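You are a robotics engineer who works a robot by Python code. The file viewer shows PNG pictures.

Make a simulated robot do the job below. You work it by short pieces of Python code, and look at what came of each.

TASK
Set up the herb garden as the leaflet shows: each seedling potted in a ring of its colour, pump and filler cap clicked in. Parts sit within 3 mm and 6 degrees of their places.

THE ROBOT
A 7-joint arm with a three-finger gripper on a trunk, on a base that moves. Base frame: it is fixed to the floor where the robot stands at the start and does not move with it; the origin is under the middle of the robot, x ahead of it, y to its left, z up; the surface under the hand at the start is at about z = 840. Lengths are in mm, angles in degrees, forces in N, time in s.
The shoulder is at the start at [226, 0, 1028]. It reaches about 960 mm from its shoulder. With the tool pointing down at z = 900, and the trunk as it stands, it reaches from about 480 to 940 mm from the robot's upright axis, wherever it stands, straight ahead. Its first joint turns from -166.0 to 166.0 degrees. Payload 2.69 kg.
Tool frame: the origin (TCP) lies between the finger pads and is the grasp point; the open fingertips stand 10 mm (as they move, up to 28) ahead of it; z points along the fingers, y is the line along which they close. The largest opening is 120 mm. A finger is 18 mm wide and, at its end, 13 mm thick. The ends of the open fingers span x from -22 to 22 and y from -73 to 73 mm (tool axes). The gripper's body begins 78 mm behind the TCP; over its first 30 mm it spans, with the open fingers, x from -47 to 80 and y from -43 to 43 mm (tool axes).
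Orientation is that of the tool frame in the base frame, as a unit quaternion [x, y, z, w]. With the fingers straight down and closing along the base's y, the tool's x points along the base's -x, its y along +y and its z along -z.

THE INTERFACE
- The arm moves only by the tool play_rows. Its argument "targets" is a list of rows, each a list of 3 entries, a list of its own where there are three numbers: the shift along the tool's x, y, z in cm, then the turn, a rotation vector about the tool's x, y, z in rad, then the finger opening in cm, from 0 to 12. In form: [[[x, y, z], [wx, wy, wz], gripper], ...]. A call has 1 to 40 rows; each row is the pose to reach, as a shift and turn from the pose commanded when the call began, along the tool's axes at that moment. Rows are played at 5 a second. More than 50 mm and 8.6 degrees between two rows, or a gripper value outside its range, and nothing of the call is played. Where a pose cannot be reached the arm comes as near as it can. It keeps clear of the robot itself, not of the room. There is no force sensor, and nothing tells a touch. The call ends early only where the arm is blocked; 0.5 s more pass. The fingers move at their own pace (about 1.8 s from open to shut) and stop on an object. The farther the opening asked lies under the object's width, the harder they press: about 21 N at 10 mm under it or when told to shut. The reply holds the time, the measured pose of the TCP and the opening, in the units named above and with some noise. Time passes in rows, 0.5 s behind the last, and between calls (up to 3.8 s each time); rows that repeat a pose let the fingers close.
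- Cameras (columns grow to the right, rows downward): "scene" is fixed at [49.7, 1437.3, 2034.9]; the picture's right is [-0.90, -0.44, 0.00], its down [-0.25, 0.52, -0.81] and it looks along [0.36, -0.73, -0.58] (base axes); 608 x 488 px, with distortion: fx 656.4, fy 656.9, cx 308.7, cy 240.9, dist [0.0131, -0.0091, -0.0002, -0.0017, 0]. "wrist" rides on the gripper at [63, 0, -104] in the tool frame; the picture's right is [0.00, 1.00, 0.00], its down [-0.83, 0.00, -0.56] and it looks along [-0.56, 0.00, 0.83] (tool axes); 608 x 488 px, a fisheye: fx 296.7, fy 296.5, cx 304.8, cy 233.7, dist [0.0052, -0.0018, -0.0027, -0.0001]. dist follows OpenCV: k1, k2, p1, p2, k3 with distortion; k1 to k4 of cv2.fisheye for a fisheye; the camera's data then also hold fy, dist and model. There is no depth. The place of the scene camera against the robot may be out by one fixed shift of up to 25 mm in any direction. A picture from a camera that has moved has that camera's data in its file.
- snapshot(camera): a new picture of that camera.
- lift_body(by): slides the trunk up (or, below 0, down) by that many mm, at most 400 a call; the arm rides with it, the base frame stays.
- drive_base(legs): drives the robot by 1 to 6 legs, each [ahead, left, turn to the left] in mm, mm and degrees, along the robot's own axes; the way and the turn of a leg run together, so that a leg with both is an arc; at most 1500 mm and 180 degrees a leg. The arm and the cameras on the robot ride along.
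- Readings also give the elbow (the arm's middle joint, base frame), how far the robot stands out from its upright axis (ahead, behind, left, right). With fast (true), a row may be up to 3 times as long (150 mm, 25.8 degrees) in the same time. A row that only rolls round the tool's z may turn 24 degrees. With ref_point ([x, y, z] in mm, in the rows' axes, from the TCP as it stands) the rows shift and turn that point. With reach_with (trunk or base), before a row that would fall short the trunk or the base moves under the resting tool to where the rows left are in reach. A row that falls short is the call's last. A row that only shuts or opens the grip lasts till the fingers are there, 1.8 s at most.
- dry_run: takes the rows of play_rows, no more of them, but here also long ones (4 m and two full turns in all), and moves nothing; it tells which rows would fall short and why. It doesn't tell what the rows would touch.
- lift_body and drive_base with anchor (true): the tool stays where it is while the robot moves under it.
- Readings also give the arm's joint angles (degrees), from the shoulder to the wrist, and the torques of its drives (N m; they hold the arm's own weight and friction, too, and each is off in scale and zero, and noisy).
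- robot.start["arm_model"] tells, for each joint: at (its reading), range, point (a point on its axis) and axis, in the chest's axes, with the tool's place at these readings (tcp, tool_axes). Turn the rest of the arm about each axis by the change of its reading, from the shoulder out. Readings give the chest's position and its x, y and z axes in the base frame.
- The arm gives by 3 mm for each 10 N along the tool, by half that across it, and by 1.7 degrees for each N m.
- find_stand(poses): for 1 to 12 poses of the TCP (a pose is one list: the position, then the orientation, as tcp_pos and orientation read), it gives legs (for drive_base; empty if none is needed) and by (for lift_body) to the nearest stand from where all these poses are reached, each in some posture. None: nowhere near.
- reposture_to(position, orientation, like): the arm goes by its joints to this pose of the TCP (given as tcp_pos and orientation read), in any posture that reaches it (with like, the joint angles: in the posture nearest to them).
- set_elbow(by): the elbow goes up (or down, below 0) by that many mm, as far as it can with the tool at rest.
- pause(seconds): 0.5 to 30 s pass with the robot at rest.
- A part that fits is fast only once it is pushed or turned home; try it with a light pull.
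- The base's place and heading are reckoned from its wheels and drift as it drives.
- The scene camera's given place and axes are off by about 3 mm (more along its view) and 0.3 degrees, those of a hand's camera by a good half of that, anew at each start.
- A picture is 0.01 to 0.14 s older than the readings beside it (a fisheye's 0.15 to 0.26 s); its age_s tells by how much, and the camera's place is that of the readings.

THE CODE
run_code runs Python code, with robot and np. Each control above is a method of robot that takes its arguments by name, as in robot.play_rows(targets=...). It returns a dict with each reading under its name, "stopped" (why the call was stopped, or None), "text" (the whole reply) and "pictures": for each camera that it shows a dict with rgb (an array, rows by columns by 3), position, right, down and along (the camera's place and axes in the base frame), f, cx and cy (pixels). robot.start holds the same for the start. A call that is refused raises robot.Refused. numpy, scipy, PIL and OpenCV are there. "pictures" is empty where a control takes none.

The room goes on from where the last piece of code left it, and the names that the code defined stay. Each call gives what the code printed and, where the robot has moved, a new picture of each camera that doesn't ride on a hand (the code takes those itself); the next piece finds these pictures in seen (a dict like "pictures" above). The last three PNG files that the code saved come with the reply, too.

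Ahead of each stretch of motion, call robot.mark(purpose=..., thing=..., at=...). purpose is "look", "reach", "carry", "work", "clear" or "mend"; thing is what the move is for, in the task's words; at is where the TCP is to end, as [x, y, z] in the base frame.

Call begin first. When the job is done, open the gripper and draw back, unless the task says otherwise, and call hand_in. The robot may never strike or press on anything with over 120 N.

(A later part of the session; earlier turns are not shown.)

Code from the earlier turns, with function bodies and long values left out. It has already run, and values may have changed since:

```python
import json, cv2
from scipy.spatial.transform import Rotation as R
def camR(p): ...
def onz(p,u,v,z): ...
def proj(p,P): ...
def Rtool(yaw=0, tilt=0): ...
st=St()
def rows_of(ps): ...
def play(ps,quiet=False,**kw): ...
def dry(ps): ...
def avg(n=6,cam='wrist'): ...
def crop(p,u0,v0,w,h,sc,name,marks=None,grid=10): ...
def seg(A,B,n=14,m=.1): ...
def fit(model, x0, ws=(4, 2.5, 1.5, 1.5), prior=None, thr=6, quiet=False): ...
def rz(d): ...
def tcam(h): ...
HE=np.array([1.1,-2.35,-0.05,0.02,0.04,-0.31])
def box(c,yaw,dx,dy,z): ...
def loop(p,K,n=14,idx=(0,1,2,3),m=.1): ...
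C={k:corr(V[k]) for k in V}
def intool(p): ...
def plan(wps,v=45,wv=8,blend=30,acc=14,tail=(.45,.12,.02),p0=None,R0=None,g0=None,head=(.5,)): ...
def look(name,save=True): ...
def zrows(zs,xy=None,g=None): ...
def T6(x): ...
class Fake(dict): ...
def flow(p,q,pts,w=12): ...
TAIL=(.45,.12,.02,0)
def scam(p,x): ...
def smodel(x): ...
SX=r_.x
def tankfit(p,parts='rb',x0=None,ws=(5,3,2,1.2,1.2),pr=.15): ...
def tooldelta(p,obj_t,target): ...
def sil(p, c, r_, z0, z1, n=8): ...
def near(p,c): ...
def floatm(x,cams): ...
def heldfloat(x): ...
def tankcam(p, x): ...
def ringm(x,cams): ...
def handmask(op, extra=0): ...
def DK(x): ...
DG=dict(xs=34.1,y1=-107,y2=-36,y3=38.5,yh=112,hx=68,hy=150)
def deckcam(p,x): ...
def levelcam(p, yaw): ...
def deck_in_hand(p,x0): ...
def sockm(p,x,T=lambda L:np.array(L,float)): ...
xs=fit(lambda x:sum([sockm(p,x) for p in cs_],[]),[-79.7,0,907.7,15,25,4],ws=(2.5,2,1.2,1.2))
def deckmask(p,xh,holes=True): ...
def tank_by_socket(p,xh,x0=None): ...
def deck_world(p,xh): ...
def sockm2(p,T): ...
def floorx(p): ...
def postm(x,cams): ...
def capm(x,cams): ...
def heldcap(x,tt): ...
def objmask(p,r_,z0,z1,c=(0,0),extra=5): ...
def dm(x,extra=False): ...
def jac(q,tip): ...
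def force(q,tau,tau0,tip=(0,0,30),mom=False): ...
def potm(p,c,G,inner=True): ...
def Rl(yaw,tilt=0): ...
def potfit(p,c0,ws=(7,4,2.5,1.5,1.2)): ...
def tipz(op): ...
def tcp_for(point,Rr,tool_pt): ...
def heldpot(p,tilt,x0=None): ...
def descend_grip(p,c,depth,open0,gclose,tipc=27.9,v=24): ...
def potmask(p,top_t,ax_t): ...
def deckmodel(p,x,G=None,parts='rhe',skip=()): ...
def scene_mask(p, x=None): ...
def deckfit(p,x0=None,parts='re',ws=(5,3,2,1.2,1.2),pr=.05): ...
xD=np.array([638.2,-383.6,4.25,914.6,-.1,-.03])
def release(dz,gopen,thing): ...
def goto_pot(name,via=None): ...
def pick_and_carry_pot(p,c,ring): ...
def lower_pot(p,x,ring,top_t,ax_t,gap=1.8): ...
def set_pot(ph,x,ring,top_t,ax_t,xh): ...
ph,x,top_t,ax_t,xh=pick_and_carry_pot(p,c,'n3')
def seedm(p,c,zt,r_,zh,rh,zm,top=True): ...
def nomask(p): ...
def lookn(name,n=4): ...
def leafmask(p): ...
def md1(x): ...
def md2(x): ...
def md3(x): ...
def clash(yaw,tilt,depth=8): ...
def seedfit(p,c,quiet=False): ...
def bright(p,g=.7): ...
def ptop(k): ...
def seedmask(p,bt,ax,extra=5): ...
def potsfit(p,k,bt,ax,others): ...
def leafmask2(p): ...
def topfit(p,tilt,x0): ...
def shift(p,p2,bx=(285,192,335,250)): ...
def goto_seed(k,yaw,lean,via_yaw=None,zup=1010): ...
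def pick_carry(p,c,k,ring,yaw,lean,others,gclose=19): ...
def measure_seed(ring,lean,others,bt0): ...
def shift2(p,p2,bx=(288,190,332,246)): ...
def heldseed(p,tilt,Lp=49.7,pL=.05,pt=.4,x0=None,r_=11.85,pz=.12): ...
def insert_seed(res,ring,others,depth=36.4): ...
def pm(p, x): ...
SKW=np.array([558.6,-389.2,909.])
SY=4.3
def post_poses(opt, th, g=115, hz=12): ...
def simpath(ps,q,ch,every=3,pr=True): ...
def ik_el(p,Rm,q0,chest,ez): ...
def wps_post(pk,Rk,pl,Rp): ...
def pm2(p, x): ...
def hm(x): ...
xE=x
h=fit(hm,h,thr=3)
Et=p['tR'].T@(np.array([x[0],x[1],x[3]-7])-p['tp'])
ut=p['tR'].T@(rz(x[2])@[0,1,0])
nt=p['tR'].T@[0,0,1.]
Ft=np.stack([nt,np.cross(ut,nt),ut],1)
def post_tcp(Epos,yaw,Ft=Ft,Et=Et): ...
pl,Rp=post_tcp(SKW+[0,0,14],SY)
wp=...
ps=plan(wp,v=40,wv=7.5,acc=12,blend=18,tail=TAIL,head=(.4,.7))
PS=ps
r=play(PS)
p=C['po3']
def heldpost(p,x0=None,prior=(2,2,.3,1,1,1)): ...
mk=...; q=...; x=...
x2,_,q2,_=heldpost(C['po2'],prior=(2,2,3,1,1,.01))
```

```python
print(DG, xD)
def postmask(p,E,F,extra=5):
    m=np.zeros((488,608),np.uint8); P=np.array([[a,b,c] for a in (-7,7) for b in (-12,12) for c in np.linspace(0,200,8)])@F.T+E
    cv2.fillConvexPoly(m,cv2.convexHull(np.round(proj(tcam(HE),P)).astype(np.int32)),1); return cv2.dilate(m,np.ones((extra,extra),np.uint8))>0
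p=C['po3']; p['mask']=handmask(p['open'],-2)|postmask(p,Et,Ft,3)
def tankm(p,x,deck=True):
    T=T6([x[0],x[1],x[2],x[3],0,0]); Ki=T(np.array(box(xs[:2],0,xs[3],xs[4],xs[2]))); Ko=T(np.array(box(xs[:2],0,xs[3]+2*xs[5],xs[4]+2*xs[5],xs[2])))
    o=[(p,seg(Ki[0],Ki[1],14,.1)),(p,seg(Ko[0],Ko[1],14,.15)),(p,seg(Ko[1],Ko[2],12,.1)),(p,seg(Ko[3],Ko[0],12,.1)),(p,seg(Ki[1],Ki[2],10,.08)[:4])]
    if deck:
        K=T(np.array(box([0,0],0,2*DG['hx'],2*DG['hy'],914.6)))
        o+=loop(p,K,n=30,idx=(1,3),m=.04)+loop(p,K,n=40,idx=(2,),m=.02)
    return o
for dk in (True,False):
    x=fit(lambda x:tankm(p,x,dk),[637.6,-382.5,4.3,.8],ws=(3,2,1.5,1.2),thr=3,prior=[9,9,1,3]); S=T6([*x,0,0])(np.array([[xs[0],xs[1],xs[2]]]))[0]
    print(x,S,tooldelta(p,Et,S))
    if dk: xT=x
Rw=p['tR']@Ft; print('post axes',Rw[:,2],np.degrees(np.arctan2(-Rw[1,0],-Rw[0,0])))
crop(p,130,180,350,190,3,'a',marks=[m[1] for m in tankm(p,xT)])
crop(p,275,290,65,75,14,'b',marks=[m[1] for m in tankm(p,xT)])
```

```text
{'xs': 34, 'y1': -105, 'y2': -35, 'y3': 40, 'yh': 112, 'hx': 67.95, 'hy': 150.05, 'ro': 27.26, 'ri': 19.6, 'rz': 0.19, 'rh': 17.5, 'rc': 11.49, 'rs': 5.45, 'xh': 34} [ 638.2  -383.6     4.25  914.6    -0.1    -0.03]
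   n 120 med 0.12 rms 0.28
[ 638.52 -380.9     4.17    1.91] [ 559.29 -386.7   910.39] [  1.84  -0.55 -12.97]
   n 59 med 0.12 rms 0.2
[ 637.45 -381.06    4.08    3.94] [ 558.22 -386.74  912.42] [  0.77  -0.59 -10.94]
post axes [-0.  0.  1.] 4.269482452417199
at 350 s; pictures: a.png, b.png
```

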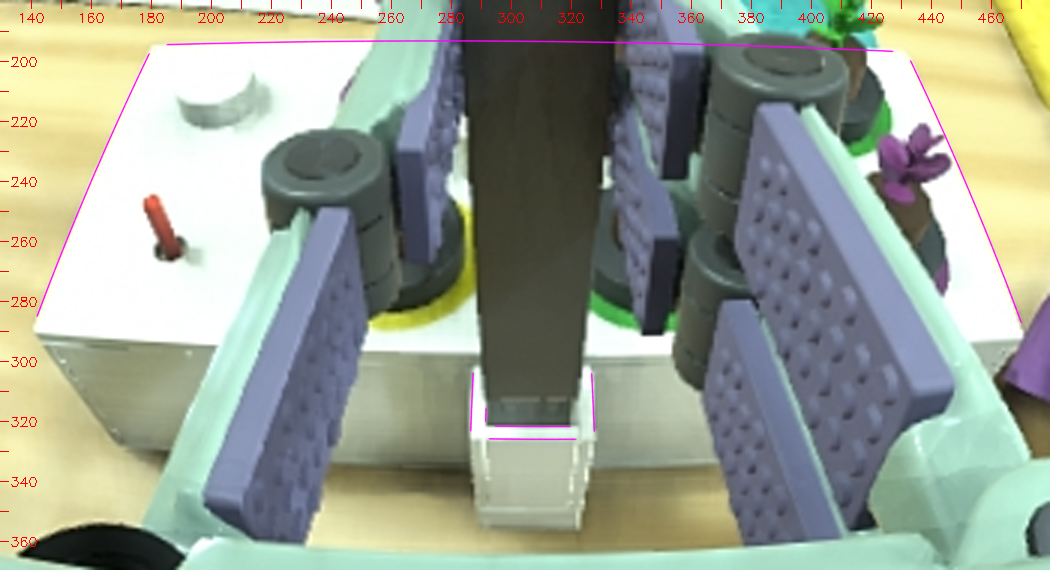

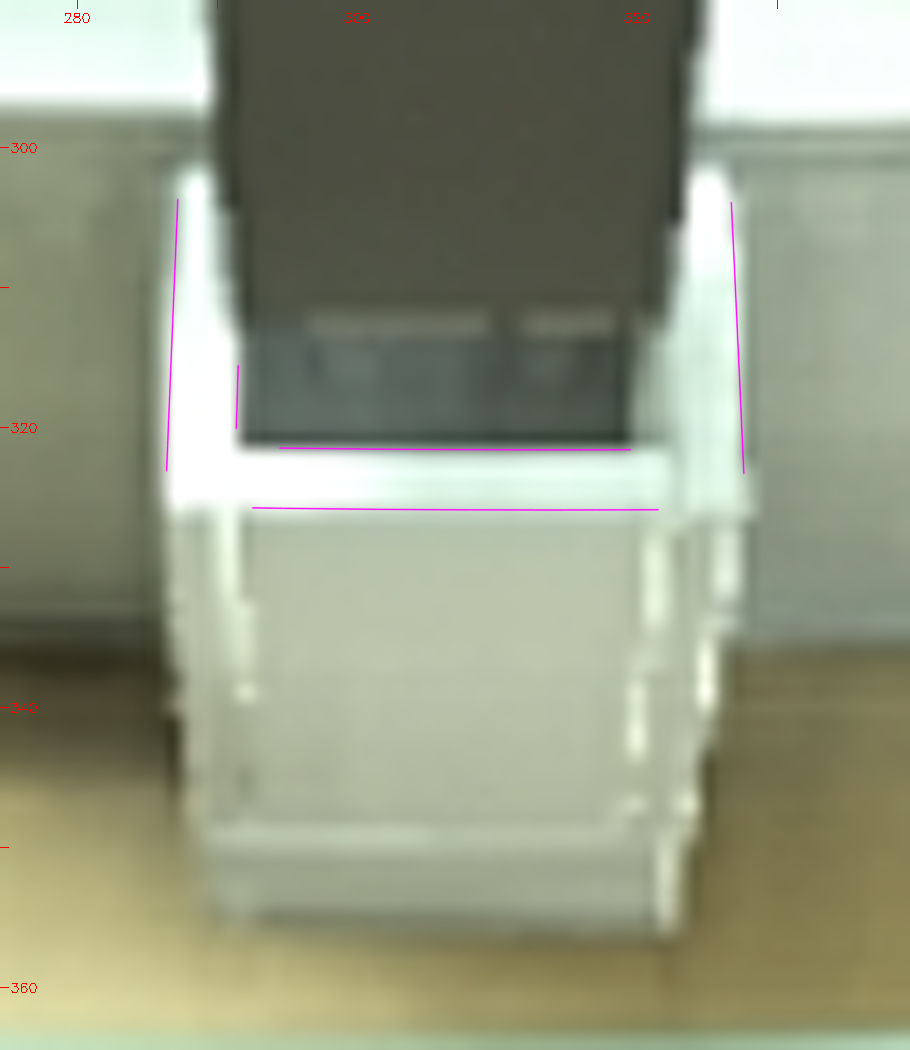

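```python
tau0=np.array(st.r['joint torques'])
xy=st.p[:2]+[1.0,-.55]; z0=st.p[2]-12.2
r=play(zrows([z0+9,z0+5,z0+2.2,z0+1.2,z0+1,z0+1,z0+1],xy))
p=look('po4',save=False); p['mask']=handmask(p['open'],-2)|postmask(p,Et,Ft,3)
for dk in (True,False):
    x=fit(lambda x:tankm(p,x,dk),xT,ws=(3,2,1.5,1.2),thr=3,prior=[9,9,1,3 if dk else .5]); S=T6([*x,0,0])(np.array([[xs[0],xs[1],xs[2]]]))[0]
    print(x,S,tooldelta(p,Et,S))
print(force(r['joint angles'],r['joint torques'],tau0))
crop(p,275,285,65,75,14,'a')
```

```text
t 351.5 tcp [533.8, -390.4, 1025.7] err [ 0.18  1.06 -0.9 ] rot [ 0.11 -0.17 -0.07] open 24.0 stopped None
  q [113.7, 50.5, -29.8, 97.7, 102.4, -86.1, 141.2] tau [0.5, 20.35, 6.93, 7.93, 1.19, 1.45, -0.01] base [90.9, 120.1, 0.2] chest [218.9, 116.9, 1028.9]
po4 snap-cmd [-0.79  1.46  0.39] [ 0.06 -0.24 -0.01]
   n 111 med 0.12 rms 0.3
[ 639.95 -382.52    4.25    3.08] [ 560.73 -388.43  911.56] [ 1.45 -0.26 -0.74]
   n 41 med 0.14 rms 0.46
[ 639.41 -381.37    5.14    3.43] [ 560.29 -388.51  911.91] [ 1.01 -0.34 -0.39]
[-0.17  0.51 -0.24]
at 352 s; pictures: scene, a.png
```

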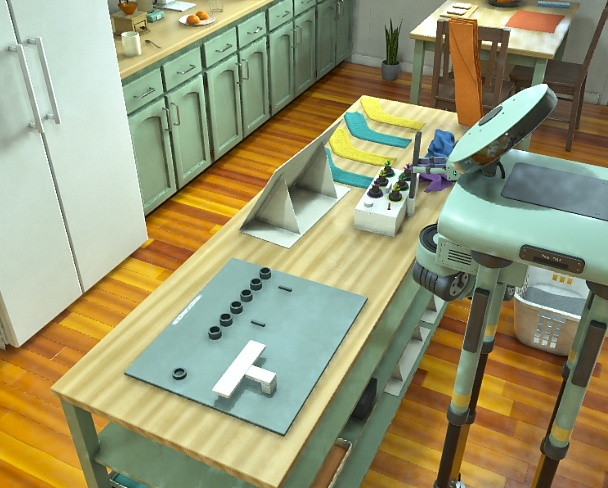

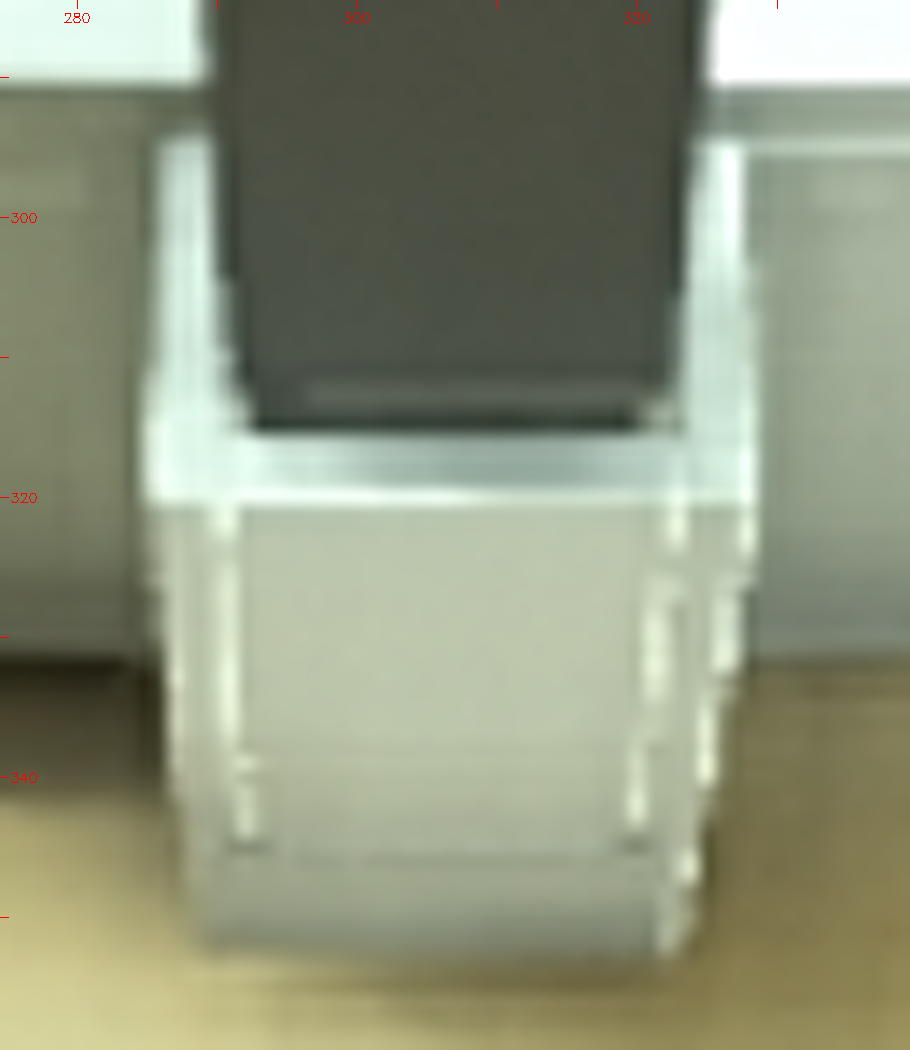

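```python
xy=st.p[:2]+[.6,-.3]; z0=st.p[2]-.4
r=play(zrows([z0-.5,z0-2.3,z0-4.3,z0-7,z0-10.5,z0-12,z0-12,z0-12],xy))
p=look('po5',save=False); p['mask']=handmask(p['open'],-2)|postmask(p,Et,Ft,3)
x=fit(lambda x:tankm(p,x,True),x,ws=(3,2,1.5,1.2),thr=3,prior=[9,9,1,3]); S=T6([*x,0,0])(np.array([[xs[0],xs[1],xs[2]]]))[0]
print(x,S,tooldelta(p,Et,S))
print(force(r['joint angles'],r['joint torques'],tau0,tip=Et))
crop(p,275,280,65,75,14,'a')
```

```text
t 353.2 tcp [533.5, -389.5, 1012.6] err [-0.72  2.26 -1.6 ] rot [ 0.11 -0.17 -0.07] open 24.0 stopped None
  q [113.7, 49.0, -30.0, 97.8, 101.8, -86.3, 140.0] tau [0.43, 20.17, 6.98, 8.17, 1.16, 1.47, 0.02] base [90.9, 120.1, 0.2] chest [218.9, 116.9, 1028.9]
po5 snap-cmd [-1.11  2.29 -0.53] [ 0.04 -0.29 -0.04]
   n 99 med 0.17 rms 0.31
[ 640.85 -381.4     4.24    2.56] [ 561.64 -387.3   911.04] [ 1.96  0.39 12.03]
[-0.16  0.45 -0.15]
at 353 s; pictures: scene, a.png
```

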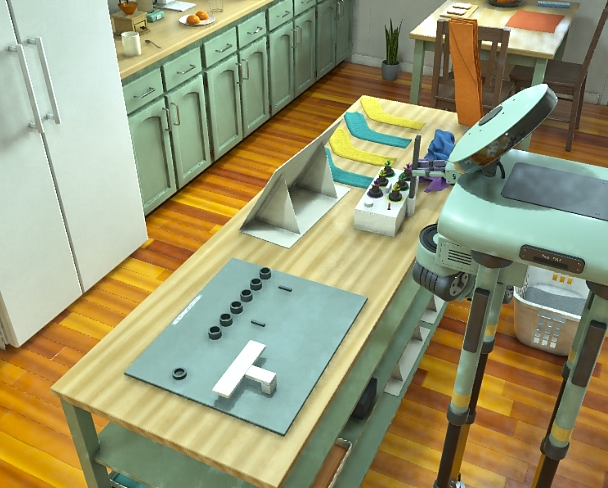

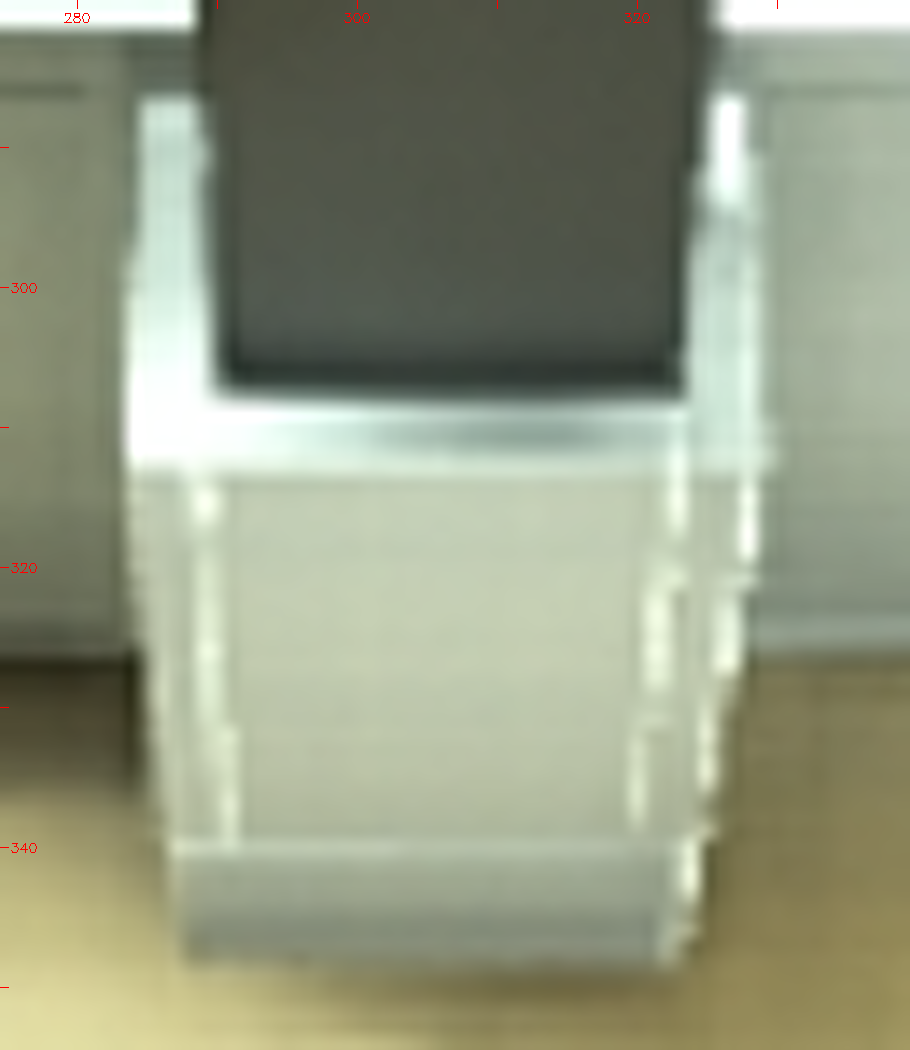

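```python
xy=st.p[:2]+[.8,.2]
r=play(zrows([z0-15,z0-22,z0-30,z0-38,z0-44,z0-48,z0-50,z0-51,z0-51.2,z0-51.2,z0-51.2],xy))
p=look('po6'); p['mask']=handmask(p['open'],-2)|postmask(p,Et,Ft,3)
x=fit(lambda x:tankm(p,x,True),x,ws=(3,2,1.5,1.2),thr=3,prior=[9,9,1,3]); S=T6([*x,0,0])(np.array([[xs[0],xs[1],xs[2]]]))[0]
print(x,S,tooldelta(p,Et,S))
print(force(r['joint angles'],r['joint torques'],tau0,tip=Et), r['elbow'])
```

```text
t 355.5 tcp [534.4, -390.8, 975.5] err [-0.62  0.76  0.5 ] rot [-0.05 -0.08 -0.05] open 24.0 stopped None
  q [115.0, 45.0, -31.9, 98.3, 100.5, -86.2, 136.4] tau [-0.81, 17.62, 5.35, 8.46, 1.19, 0.83, 0.0] base [90.9, 120.1, 0.2] chest [218.7, 116.9, 1028.7]
po6 snap-cmd [-2.35  2.09  0.5 ] [-0.   -0.12 -0.12]
   n 87 med 0.15 rms 0.3
[ 639.8  -382.01    4.2     1.55] [ 560.58 -387.86  910.03] [ 1.68 -0.03 49.28]
[ 1.86  1.8  -3.19] [218.4, -140.1, 793.3]
at 356 s; pictures: scene, v.png
```

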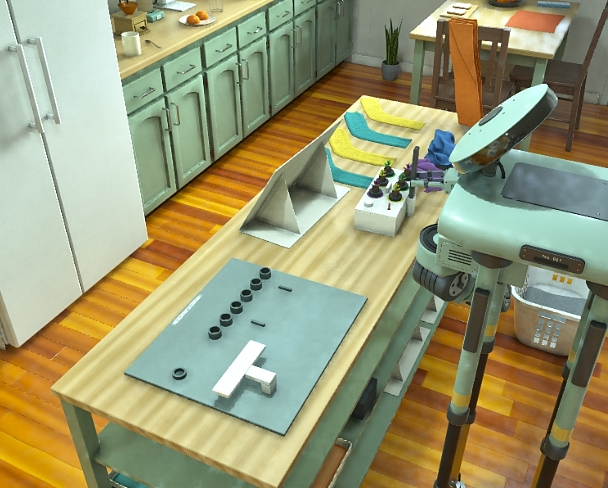

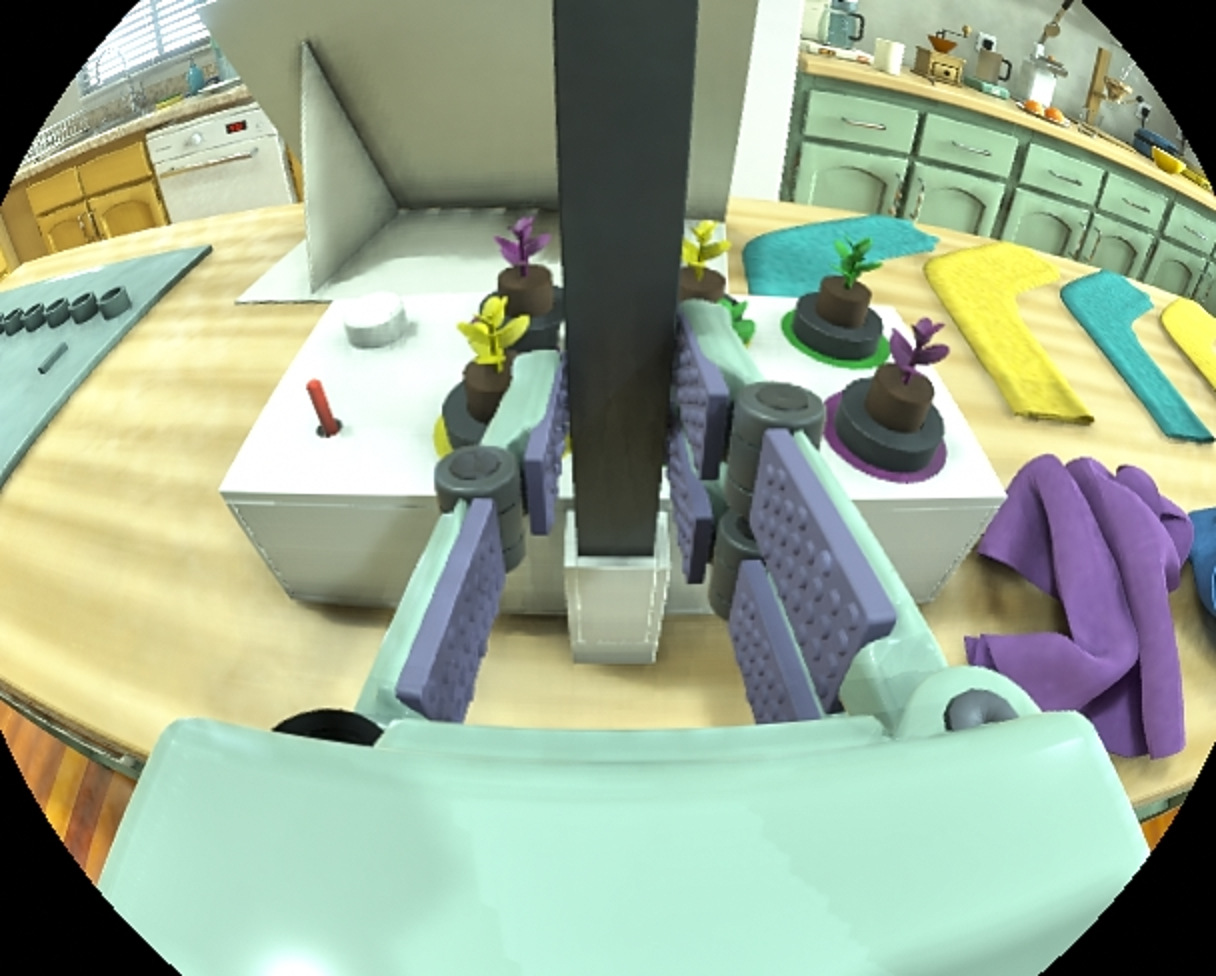

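```python
for k in C:
    p=C[k]; cc_=(np.array([640,505,880.])-p['position'])@camR(p).T
    uv=proj(p,[[600,505,870],[682,505,893]])
    if cc_[2]>0 and np.linalg.norm(cc_)<330: print(k,np.round(p['position']),uv.round().tolist())
crop(C['s_y2'],440,70,160,220,5,'a')
crop(C['p_D'],360,170,248,220,5,'b')
sc=scam(avg(16,'scene'),SX); crop(sc,205,332,82,75,12,'c')
```

```text
m2 [ 721.  518. 1104.] [[289.0, -81.0], [286.0, 6.0]]
m3 [ 723.  563. 1031.] [[183.0, -112.0], [171.0, -4.0]]
m4 [700. 585. 992.] [[101.0, -80.0], [87.0, 70.0]]
m5 [700. 586. 992.] [[100.0, -79.0], [87.0, 70.0]]
f2 [ 510.  325. 1037.] [[551.0, 185.0], [538.0, 283.0]]
f3 [510. 321. 993.] [[590.0, 213.0], [567.0, 318.0]]
g1 [ 487.  497. 1085.] [[304.0, 202.0], [298.0, 293.0]]
g2 [483. 496. 998.] [[305.0, 279.0], [296.0, 381.0]]
k1 [ 838.  403. 1044.] [[545.0, 244.0], [496.0, 254.0]]
k2 [838. 400. 994.] [[573.0, 282.0], [527.0, 305.0]]
p1 [ 806.  513. 1039.] [[509.0, -152.0], [460.0, -135.0]]
p2 [ 809.  509. 1008.] [[539.0, -155.0], [498.0, -146.0]]
p_C [ 701.  482. 1050.] [[360.0, -87.0], [355.0, 28.0]]
p_D [ 485.  362. 1051.] [[467.0, 239.0], [442.0, 325.0]]
s_y1 [ 791.  290. 1078.] [[563.0, 203.0], [516.0, 247.0]]
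s_y2 [ 792.  344. 1078.] [[563.0, 158.0], [513.0, 201.0]]
po1 [ 874.  464. 1006.] [[-58.0, 11.0], [-35.0, -18.0]]
po2 [874. 463. 972.] [[-88.0, 32.0], [-77.0, 6.0]]
at 356 s; pictures: a.png, b.png, c.png
```

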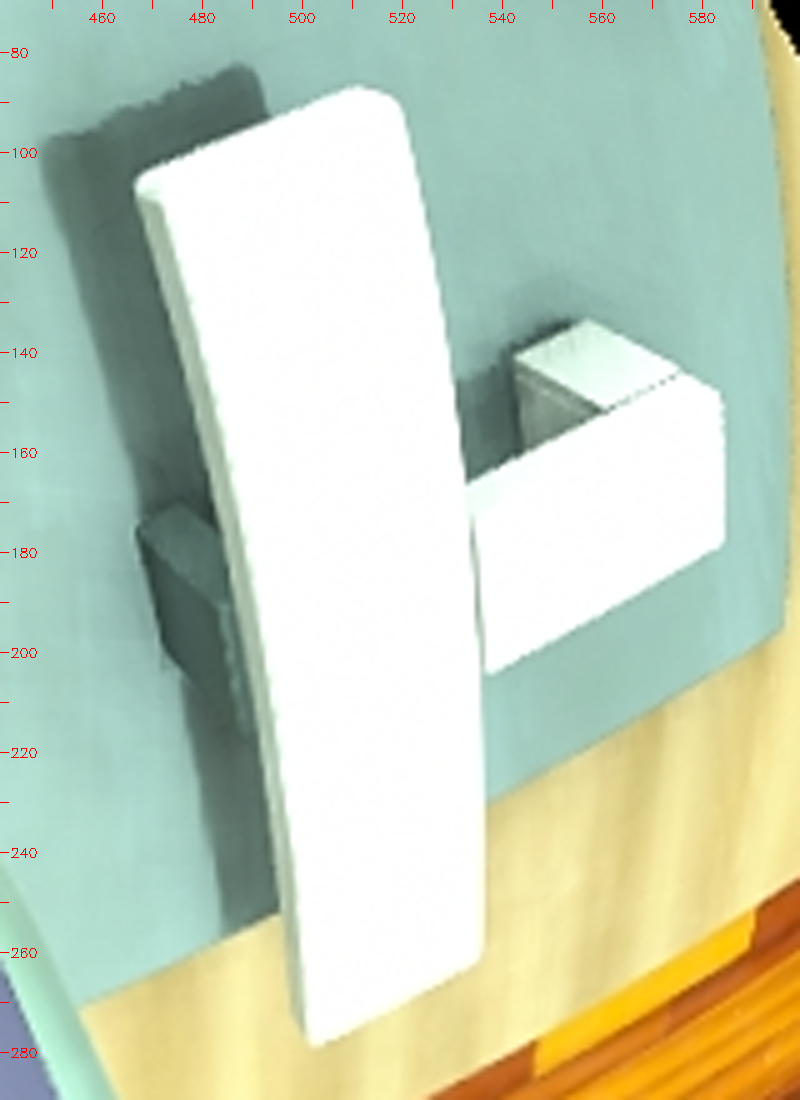

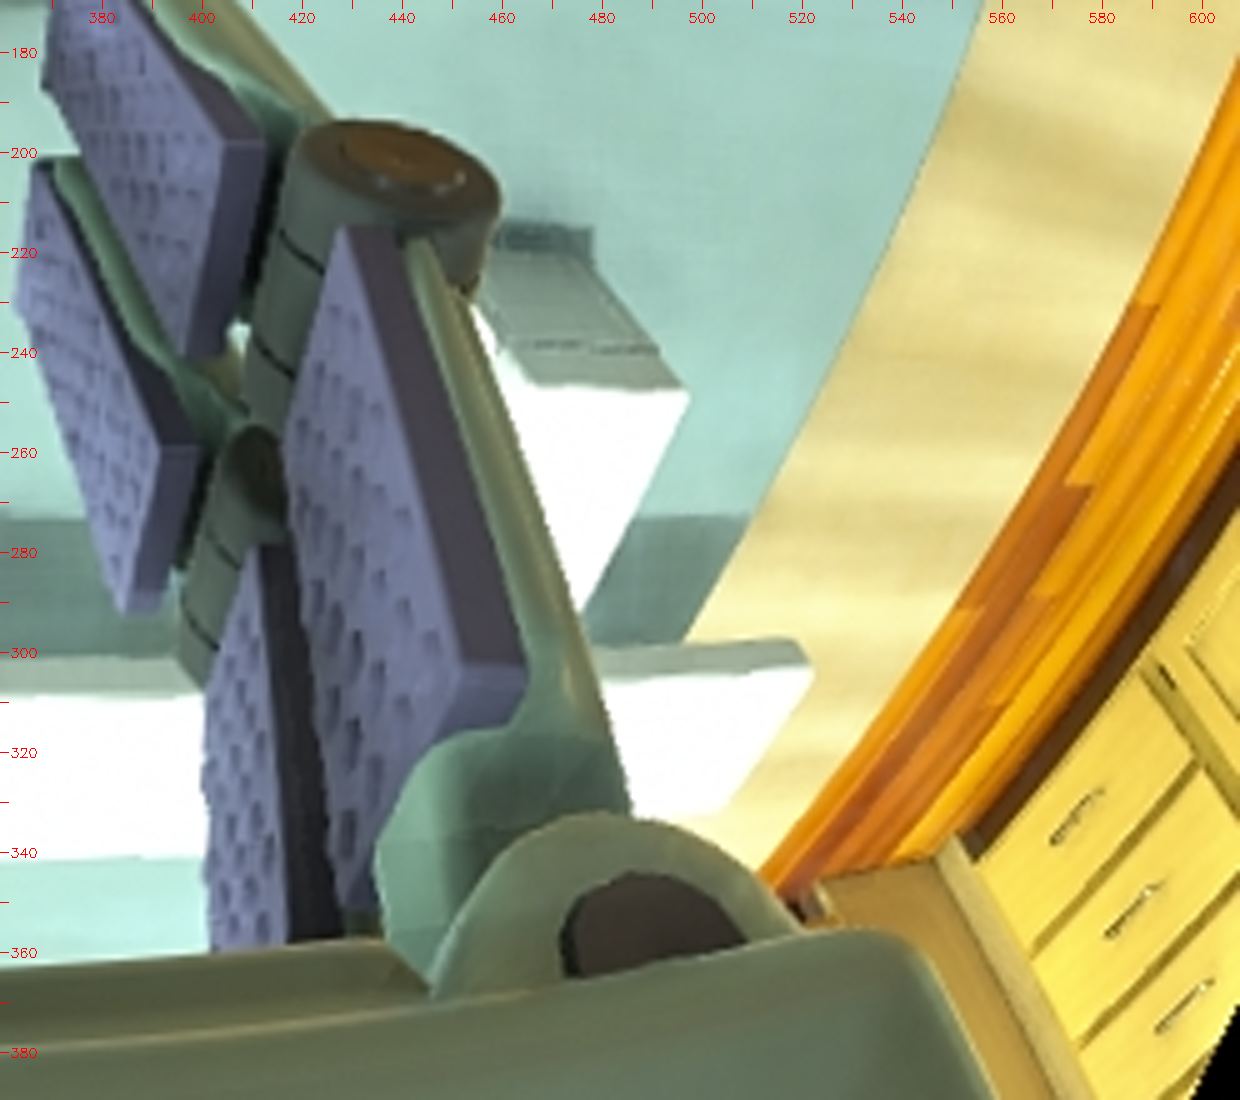

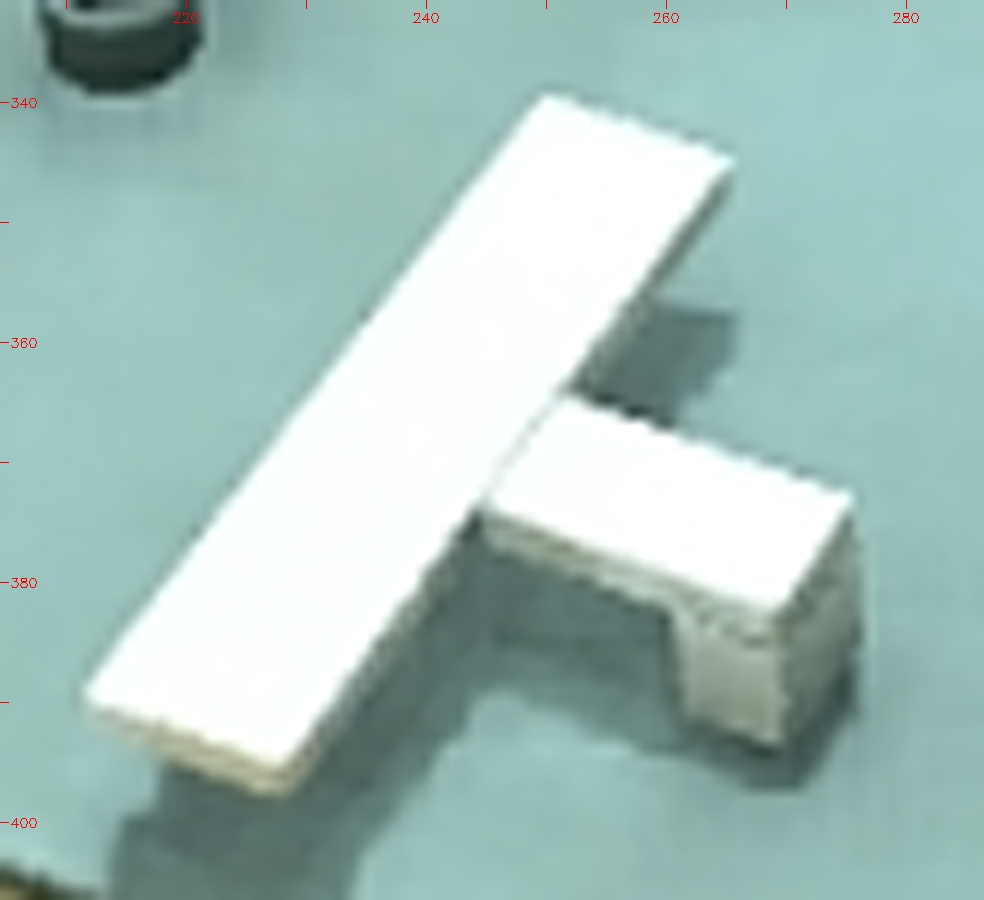

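```python
crop(C['g1'],170,150,280,190,4,'a')
crop(C['g2'],230,210,160,150,6,'b')
crop(C['k2'],470,180,138,190,5,'c')
```

```text
at 356 s; pictures: a.png, b.png, c.png
```

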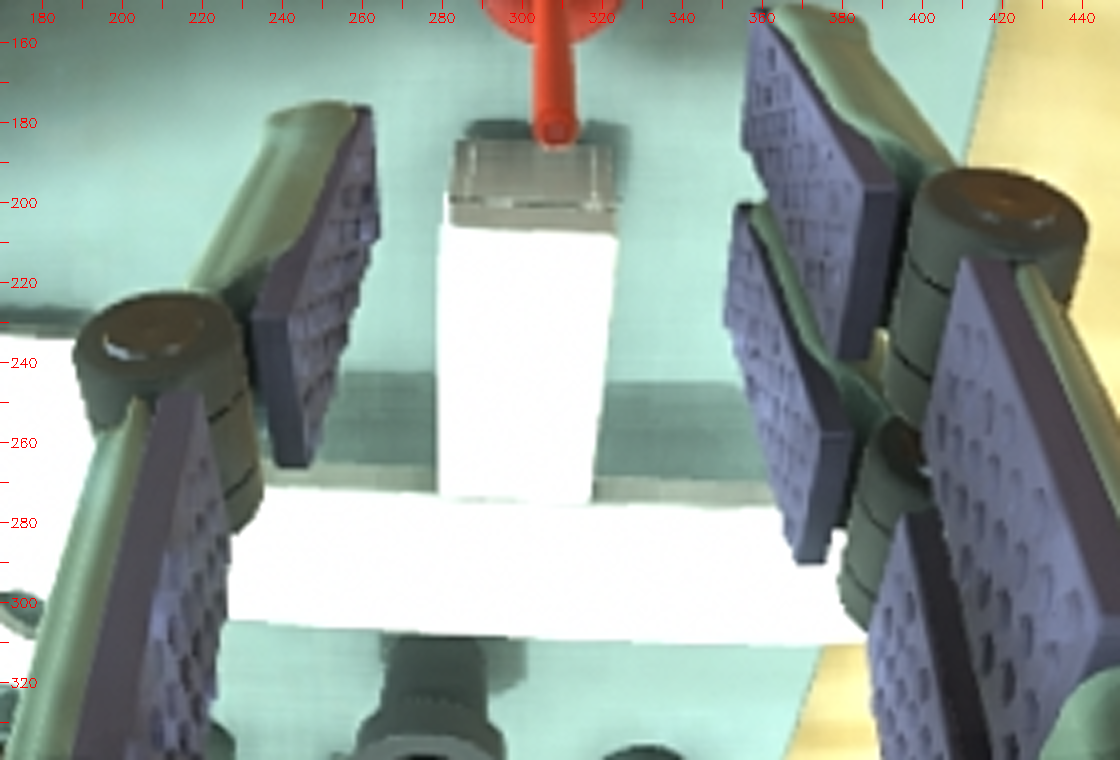

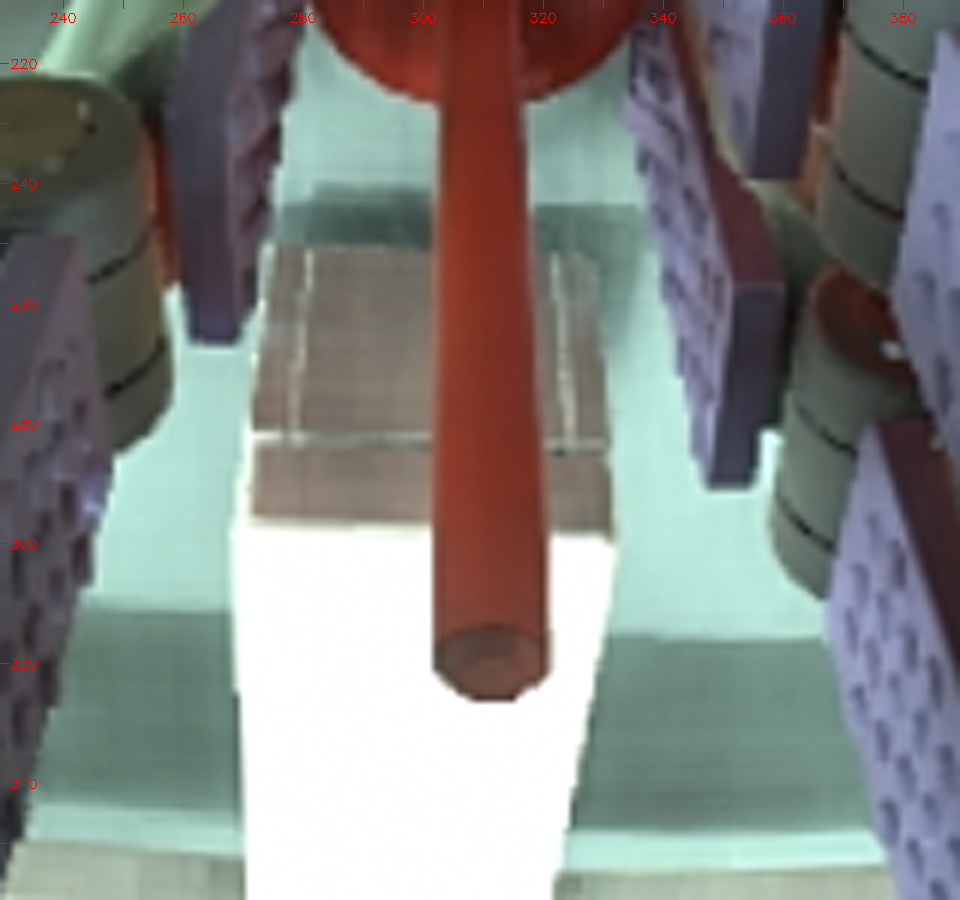

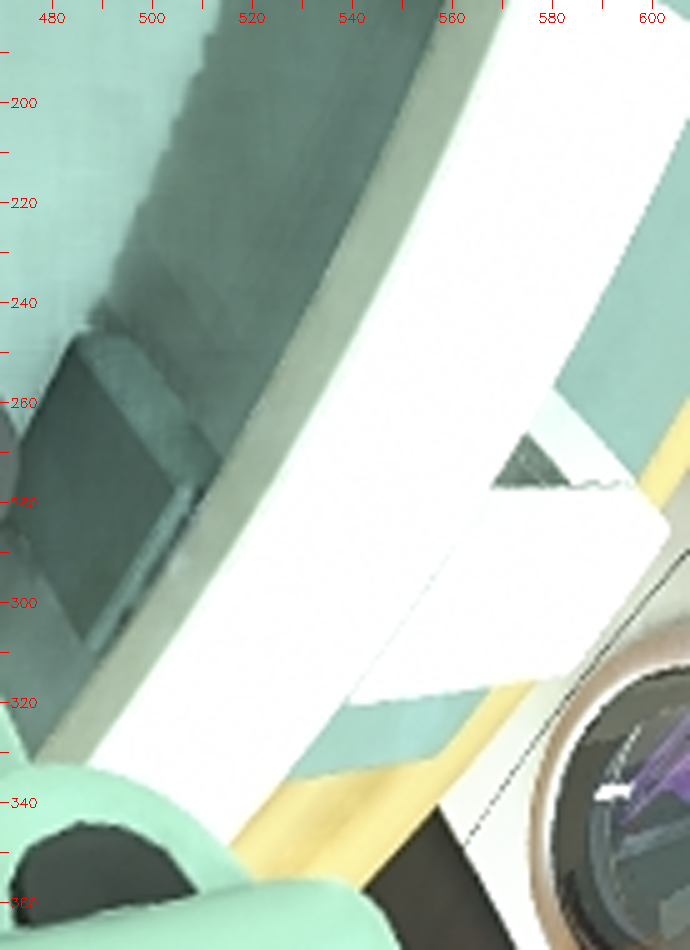

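```python
def LT(x): return lambda L:np.array(L,float)@rz(x[3]).T+x[:3]
def lampedges(G,view):
    a,b,H,t,x0,x1,hl=G   # sleeve half x, half y, total height, plate thickness, bar near x, bar far x, bar half length
    E=[([-a,-b,H],[x0,-b,H]),([-a,b,H],[x0,b,H]),([-a,-b,H],[-a,b,H]),([x1,-hl,H],[x1,hl,H]),([x0,hl,H],[x1,hl,H]),([x0,-hl,H],[x1,-hl,H]),([x0,b+2,H],[x0,hl,H]),([x0,-b-2,H],[x0,-hl,H])]
    if view=='near': E+=[([-a,-b,0],[-a,b,0]),([x0,b+2,H-t],[x0,hl,H-t]),([x0,-b-2,H-t],[x0,-hl,H-t]),([-a,b,0],[-a,b,H])]
    if view=='far':
        E=[E[i] for i in (1,2,3,4,6,7)]+[([-a,-b,0],[a,-b,0]),([a,-b,0],[a,-b,H-t]),([-a,-b,0],[-a,-b,H]),([a+2,-b,H-t],[x0-25,-b,H-t]),([x1,-hl,H-t],[x1,-20,H-t]),([x0,-hl,H-t],[x1,-hl,H-t])]
    return E
cams=[('g1','near'),('s_y2','far'),('s_y1','far'),('p_D','near')]
CC={}
for k,v in cams:
    CC[k]=dict(C[k]); CC[k]['mask']=handmask(C[k]['open'],2)
def md(x): 
    T=LT(x[:4]); return [(CC[k],T(seg(A,B,14,.08))) for k,v in cams for A,B in lampedges(x[4:],v)]
x0=np.array([603,505,849,1,11.45,16.45,44,10,59.4,99.4,90])
x=fit(md,x0,ws=(6,4,2.5,1.5,1.2),thr=4,prior=[9,9,.3,9,.3,.3,9,9,9,9,9]); print(x); xL=x
T=LT(x[:4])
crop(C['s_y2'],440,70,160,220,5,'a',marks=[T(seg(A,B,14,0)) for A,B in lampedges(x[4:],'far')])
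crop(C['g1'],170,150,280,190,4,'b',marks=[T(seg(A,B,14,0)) for A,B in lampedges(x[4:],'near')])
crop(sc,205,332,82,75,12,'c',marks=[T(seg(A,B,14,0)) for A,B in lampedges(x[4:],'near')])
```

```text
n 467 med 0.33 rms 0.6
[603.13 503.39 855.79   0.76  11.66  16.54  38.32   8.83  54.76  99.8   89.64]
at 356 s; pictures: a.png, b.png, c.png
```

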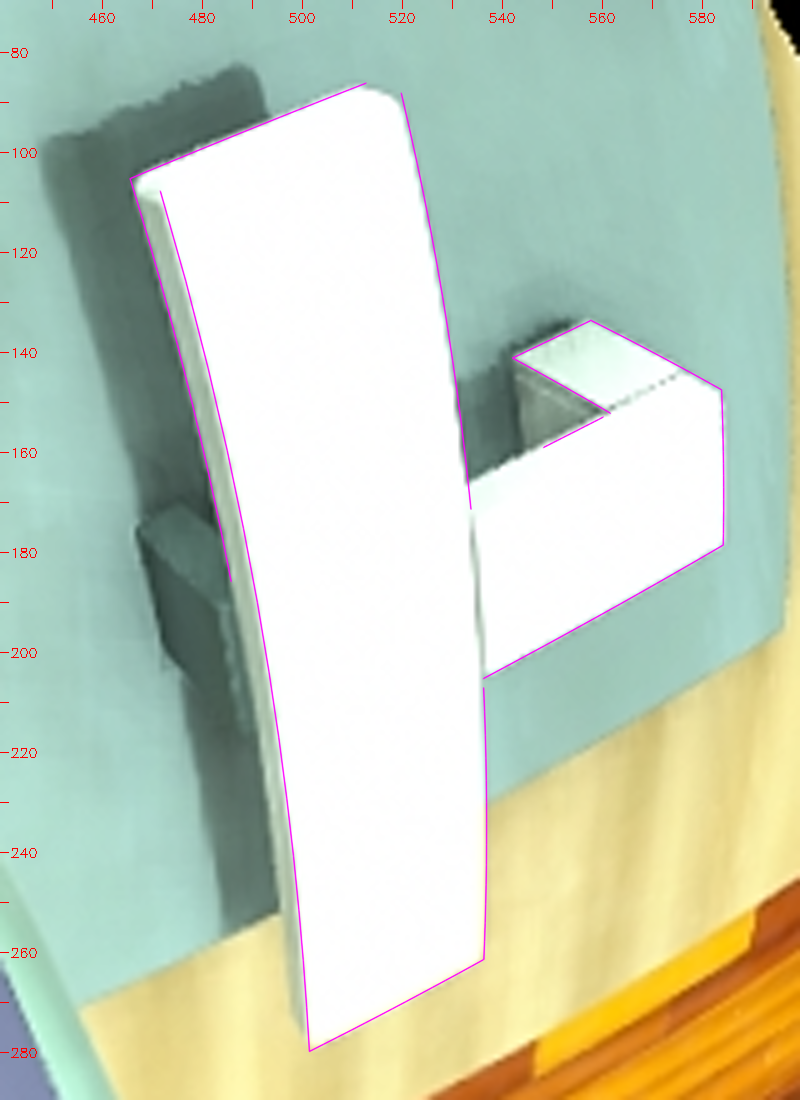

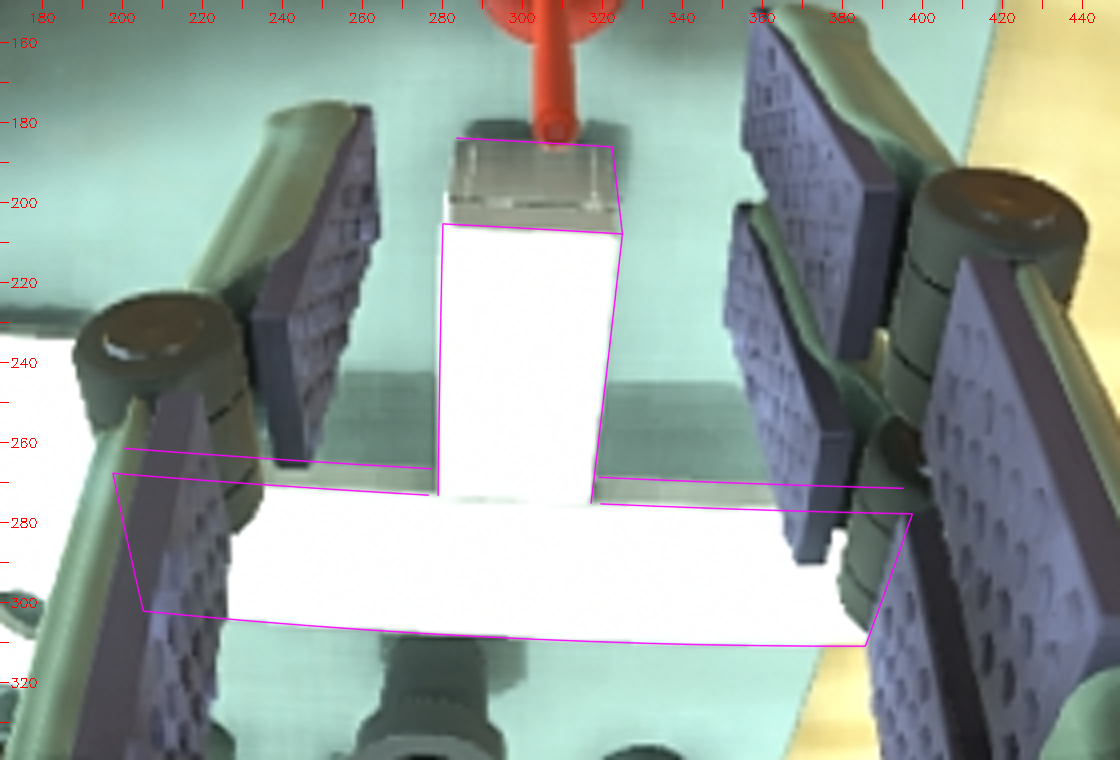

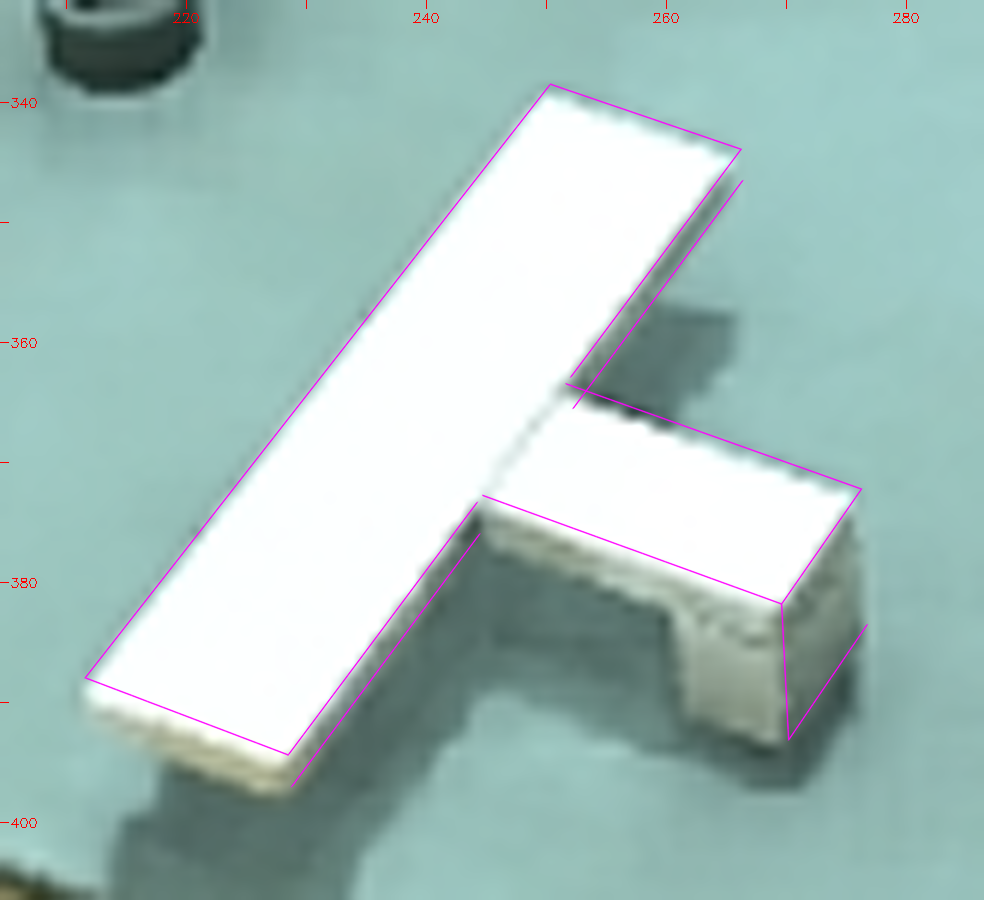

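```python
LG=xL[4:].copy()
def lamp_poses(ph,gx=22,gz=25):
    Rk=Rl(xL[3],ph); pk=tcp_for(LT(xL[:4])([gx,0,gz]),Rk,[0,0,28.1])
    Rp=Rl(SY,ph); pl=tcp_for(SKW+[0,0,180+10]+rz(SY)@[gx,0,gz],Rp,[0,0,28.1]); return pk,Rk,pl,Rp
ch=st.r['chest position']; q0=np.array(st.r['joint angles'])
back=st.p-st.R.apply([0,0,40])
def w_to_lamp(pk,Rk): return [(back,None,48),((545,-230,1010),Rtool(-140,58),50),((690,-20,1010),Rtool(-85,32),52),((720,200,1000),Rtool(-42,24),54),(pk+[15,-70,75],Rl(-3,ph),55),(pk+[-12,0,40],Rk,55)]
def w_carry(pk,Rk,pl,Rp): return [(pk+[0,0,50],Rk,None),((690,260,1030),Rl(0,ph),None),((720,60,1090),Rl(0,ph),None),((640,-160,1160),Rp,None),(pl+[0,30,8],Rp,None),(pl,Rp,None),(pl-[0,0,40],Rp,None)]
for ph in (25,35,45):
    pk,Rk,pl,Rp=lamp_poses(ph); print('lean',ph,pk,pl)
    ps=plan(w_to_lamp(pk,Rk)+[(pk,Rk,None)],blend=15); o=simpath(ps,q0,ch,every=4,pr=(ph==35)); print(len(ps),o[:,7].max().round(1),o[:,:7].min(0).round(),o[:,:7].max(0).round())
    ps=plan(w_carry(pk,Rk,pl,Rp),blend=15,p0=pk,R0=Rk); o=simpath(ps,o[-1,:7],ch,every=4,pr=(ph==35)); print(len(ps),o[:,7].max().round(1),o[:,:7].min(0).round(),o[:,:7].max(0).round())
    rows=[]; Rc=st.R
    for p_,r_,g in w_to_lamp(pk,Rk)+[(pk,Rk,None)]+w_carry(pk,Rk,pl,Rp):
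        Rc=Rc if r_ is None else r_; rows.append((np.array(p_,float),Rc,24))
    print(robot.dry_run(targets=rows_of(rows))['text'])
```

```text
lean 25 [613.25 503.53 906.25] [ 568.7  -388.44 1149.47]
34 0.0 [  -3.   45.  -87.   98.   85. -103.  116.] [120. 111. -30. 139. 103. -87. 136.]
30 0.0 [  -3.   93.  -86.   72.   86. -115.  -26.] [104. 111. -36. 129. 106. -98. 117.]
every row is in reach
lean 35 [609.01 503.47 903.8 ] [ 564.47 -388.76 1147.02]
   0 [ 528. -392.  976.] [115.  45. -32.  98. 101. -87. 136.] 0.0 elbow [ 216. -141.  797.]
   4 [ 515. -331.  994.] [119.  46. -32. 111.  99. -92. 133.] 0.0 elbow [ 199. -135.  798.]
   8 [ 558. -212. 1010.] [118.  51. -37. 133.  93. -96. 132.] 0.0 elbow [ 198. -157.  825.]
   12 [ 633. -102. 1010.] [103.  67. -43. 139.  91. -99. 130.] 0.0 elbow [ 265. -221.  911.]
   16 [ 695.   20. 1008.] [  81.   85.  -51.  137.   90. -102.  129.] 0.0 elbow [ 401. -235. 1021.]
   20 [ 717.  179. 1001.] [  55.   98.  -59.  132.   92. -102.  123.] 0.0 elbow [ 545. -156. 1097.]
   24 [662. 342. 987.] [  26.  110.  -69.  131.   90. -102.  124.] 0.0 elbow [ 632.    0. 1166.]
   28 [600. 496. 947.] [  -5.  113.  -85.  120.   84. -102.  123.] 0.0 elbow [ 643.  183. 1175.]
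   32 [609. 503. 904.] [ -7. 110. -91. 120.  79. -99. 125.] 0.0 elbow [ 650.  191. 1154.]
   33 [609. 503. 904.] [ -7. 110. -91. 120.  79. -99. 125.] 0.0 elbow [ 650.  191. 1154.]
34 0.0 [  -7.   45.  -91.   98.   79. -104.  122.] [120. 115. -30. 139. 103. -87. 136.]
   0 [609. 503. 911.] [  -6.  111.  -90.  120.   79. -100.  124.] 0.0 elbow [ 649.  190. 1157.]
   4 [634. 428. 977.] [  10.  114.  -77.  127.   86. -102.  116.] 0.0 elbow [ 646.   97. 1181.]
   8 [ 687.  269. 1027.] [  41.  106.  -59.  136.   88. -104.   95.] 0.0 elbow [ 597.  -83. 1145.]
   12 [ 714.  102. 1077.] [  64.   94.  -45.  132.   91. -107.   65.] 0.0 elbow [ 496. -194. 1080.]
   16 [ 677.  -58. 1127.] [  80.   86.  -32.  122.   96. -113.   36.] 0.0 elbow [ 399. -236. 1036.]
   20 [ 618. -218. 1159.] [  95.   86.  -29.  104.   99. -115.    7.] 0.0 elbow [ 307. -245. 1036.]
   24 [ 564. -380. 1149.] [ 101.   89.  -33.   77.   93. -114.  -23.] 0.0 elbow [ 270. -241. 1054.]
   28 [ 564. -389. 1107.] [ 102.   84.  -34.   81.   91. -113.  -25.] 0.0 elbow [ 262. -240. 1022.]
   29 [ 564. -389. 1107.] [ 102.   84.  -34.   81.   91. -113.  -25.] 0.0 elbow [ 262. -240. 1021.]
30 0.0 [  -6.   84.  -90.   77.   79. -115.  -25.] [ 102.  114.  -29.  136.   99. -100.  124.]
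every row is in reach
lean 45 [605.26 503.42 900.65] [ 560.72 -389.04 1143.87]
34 0.0 [ -11.   45.  -96.   98.   72. -106.  122.] [120. 118. -30. 139. 103. -87. 136.]
30 0.0 [ -11.   76.  -95.   83.   73. -113.  -25.] [ 100.  117.  -23.  143.   96. -101.  131.]
every row is in reach
at 356 s; pictures: scene
```

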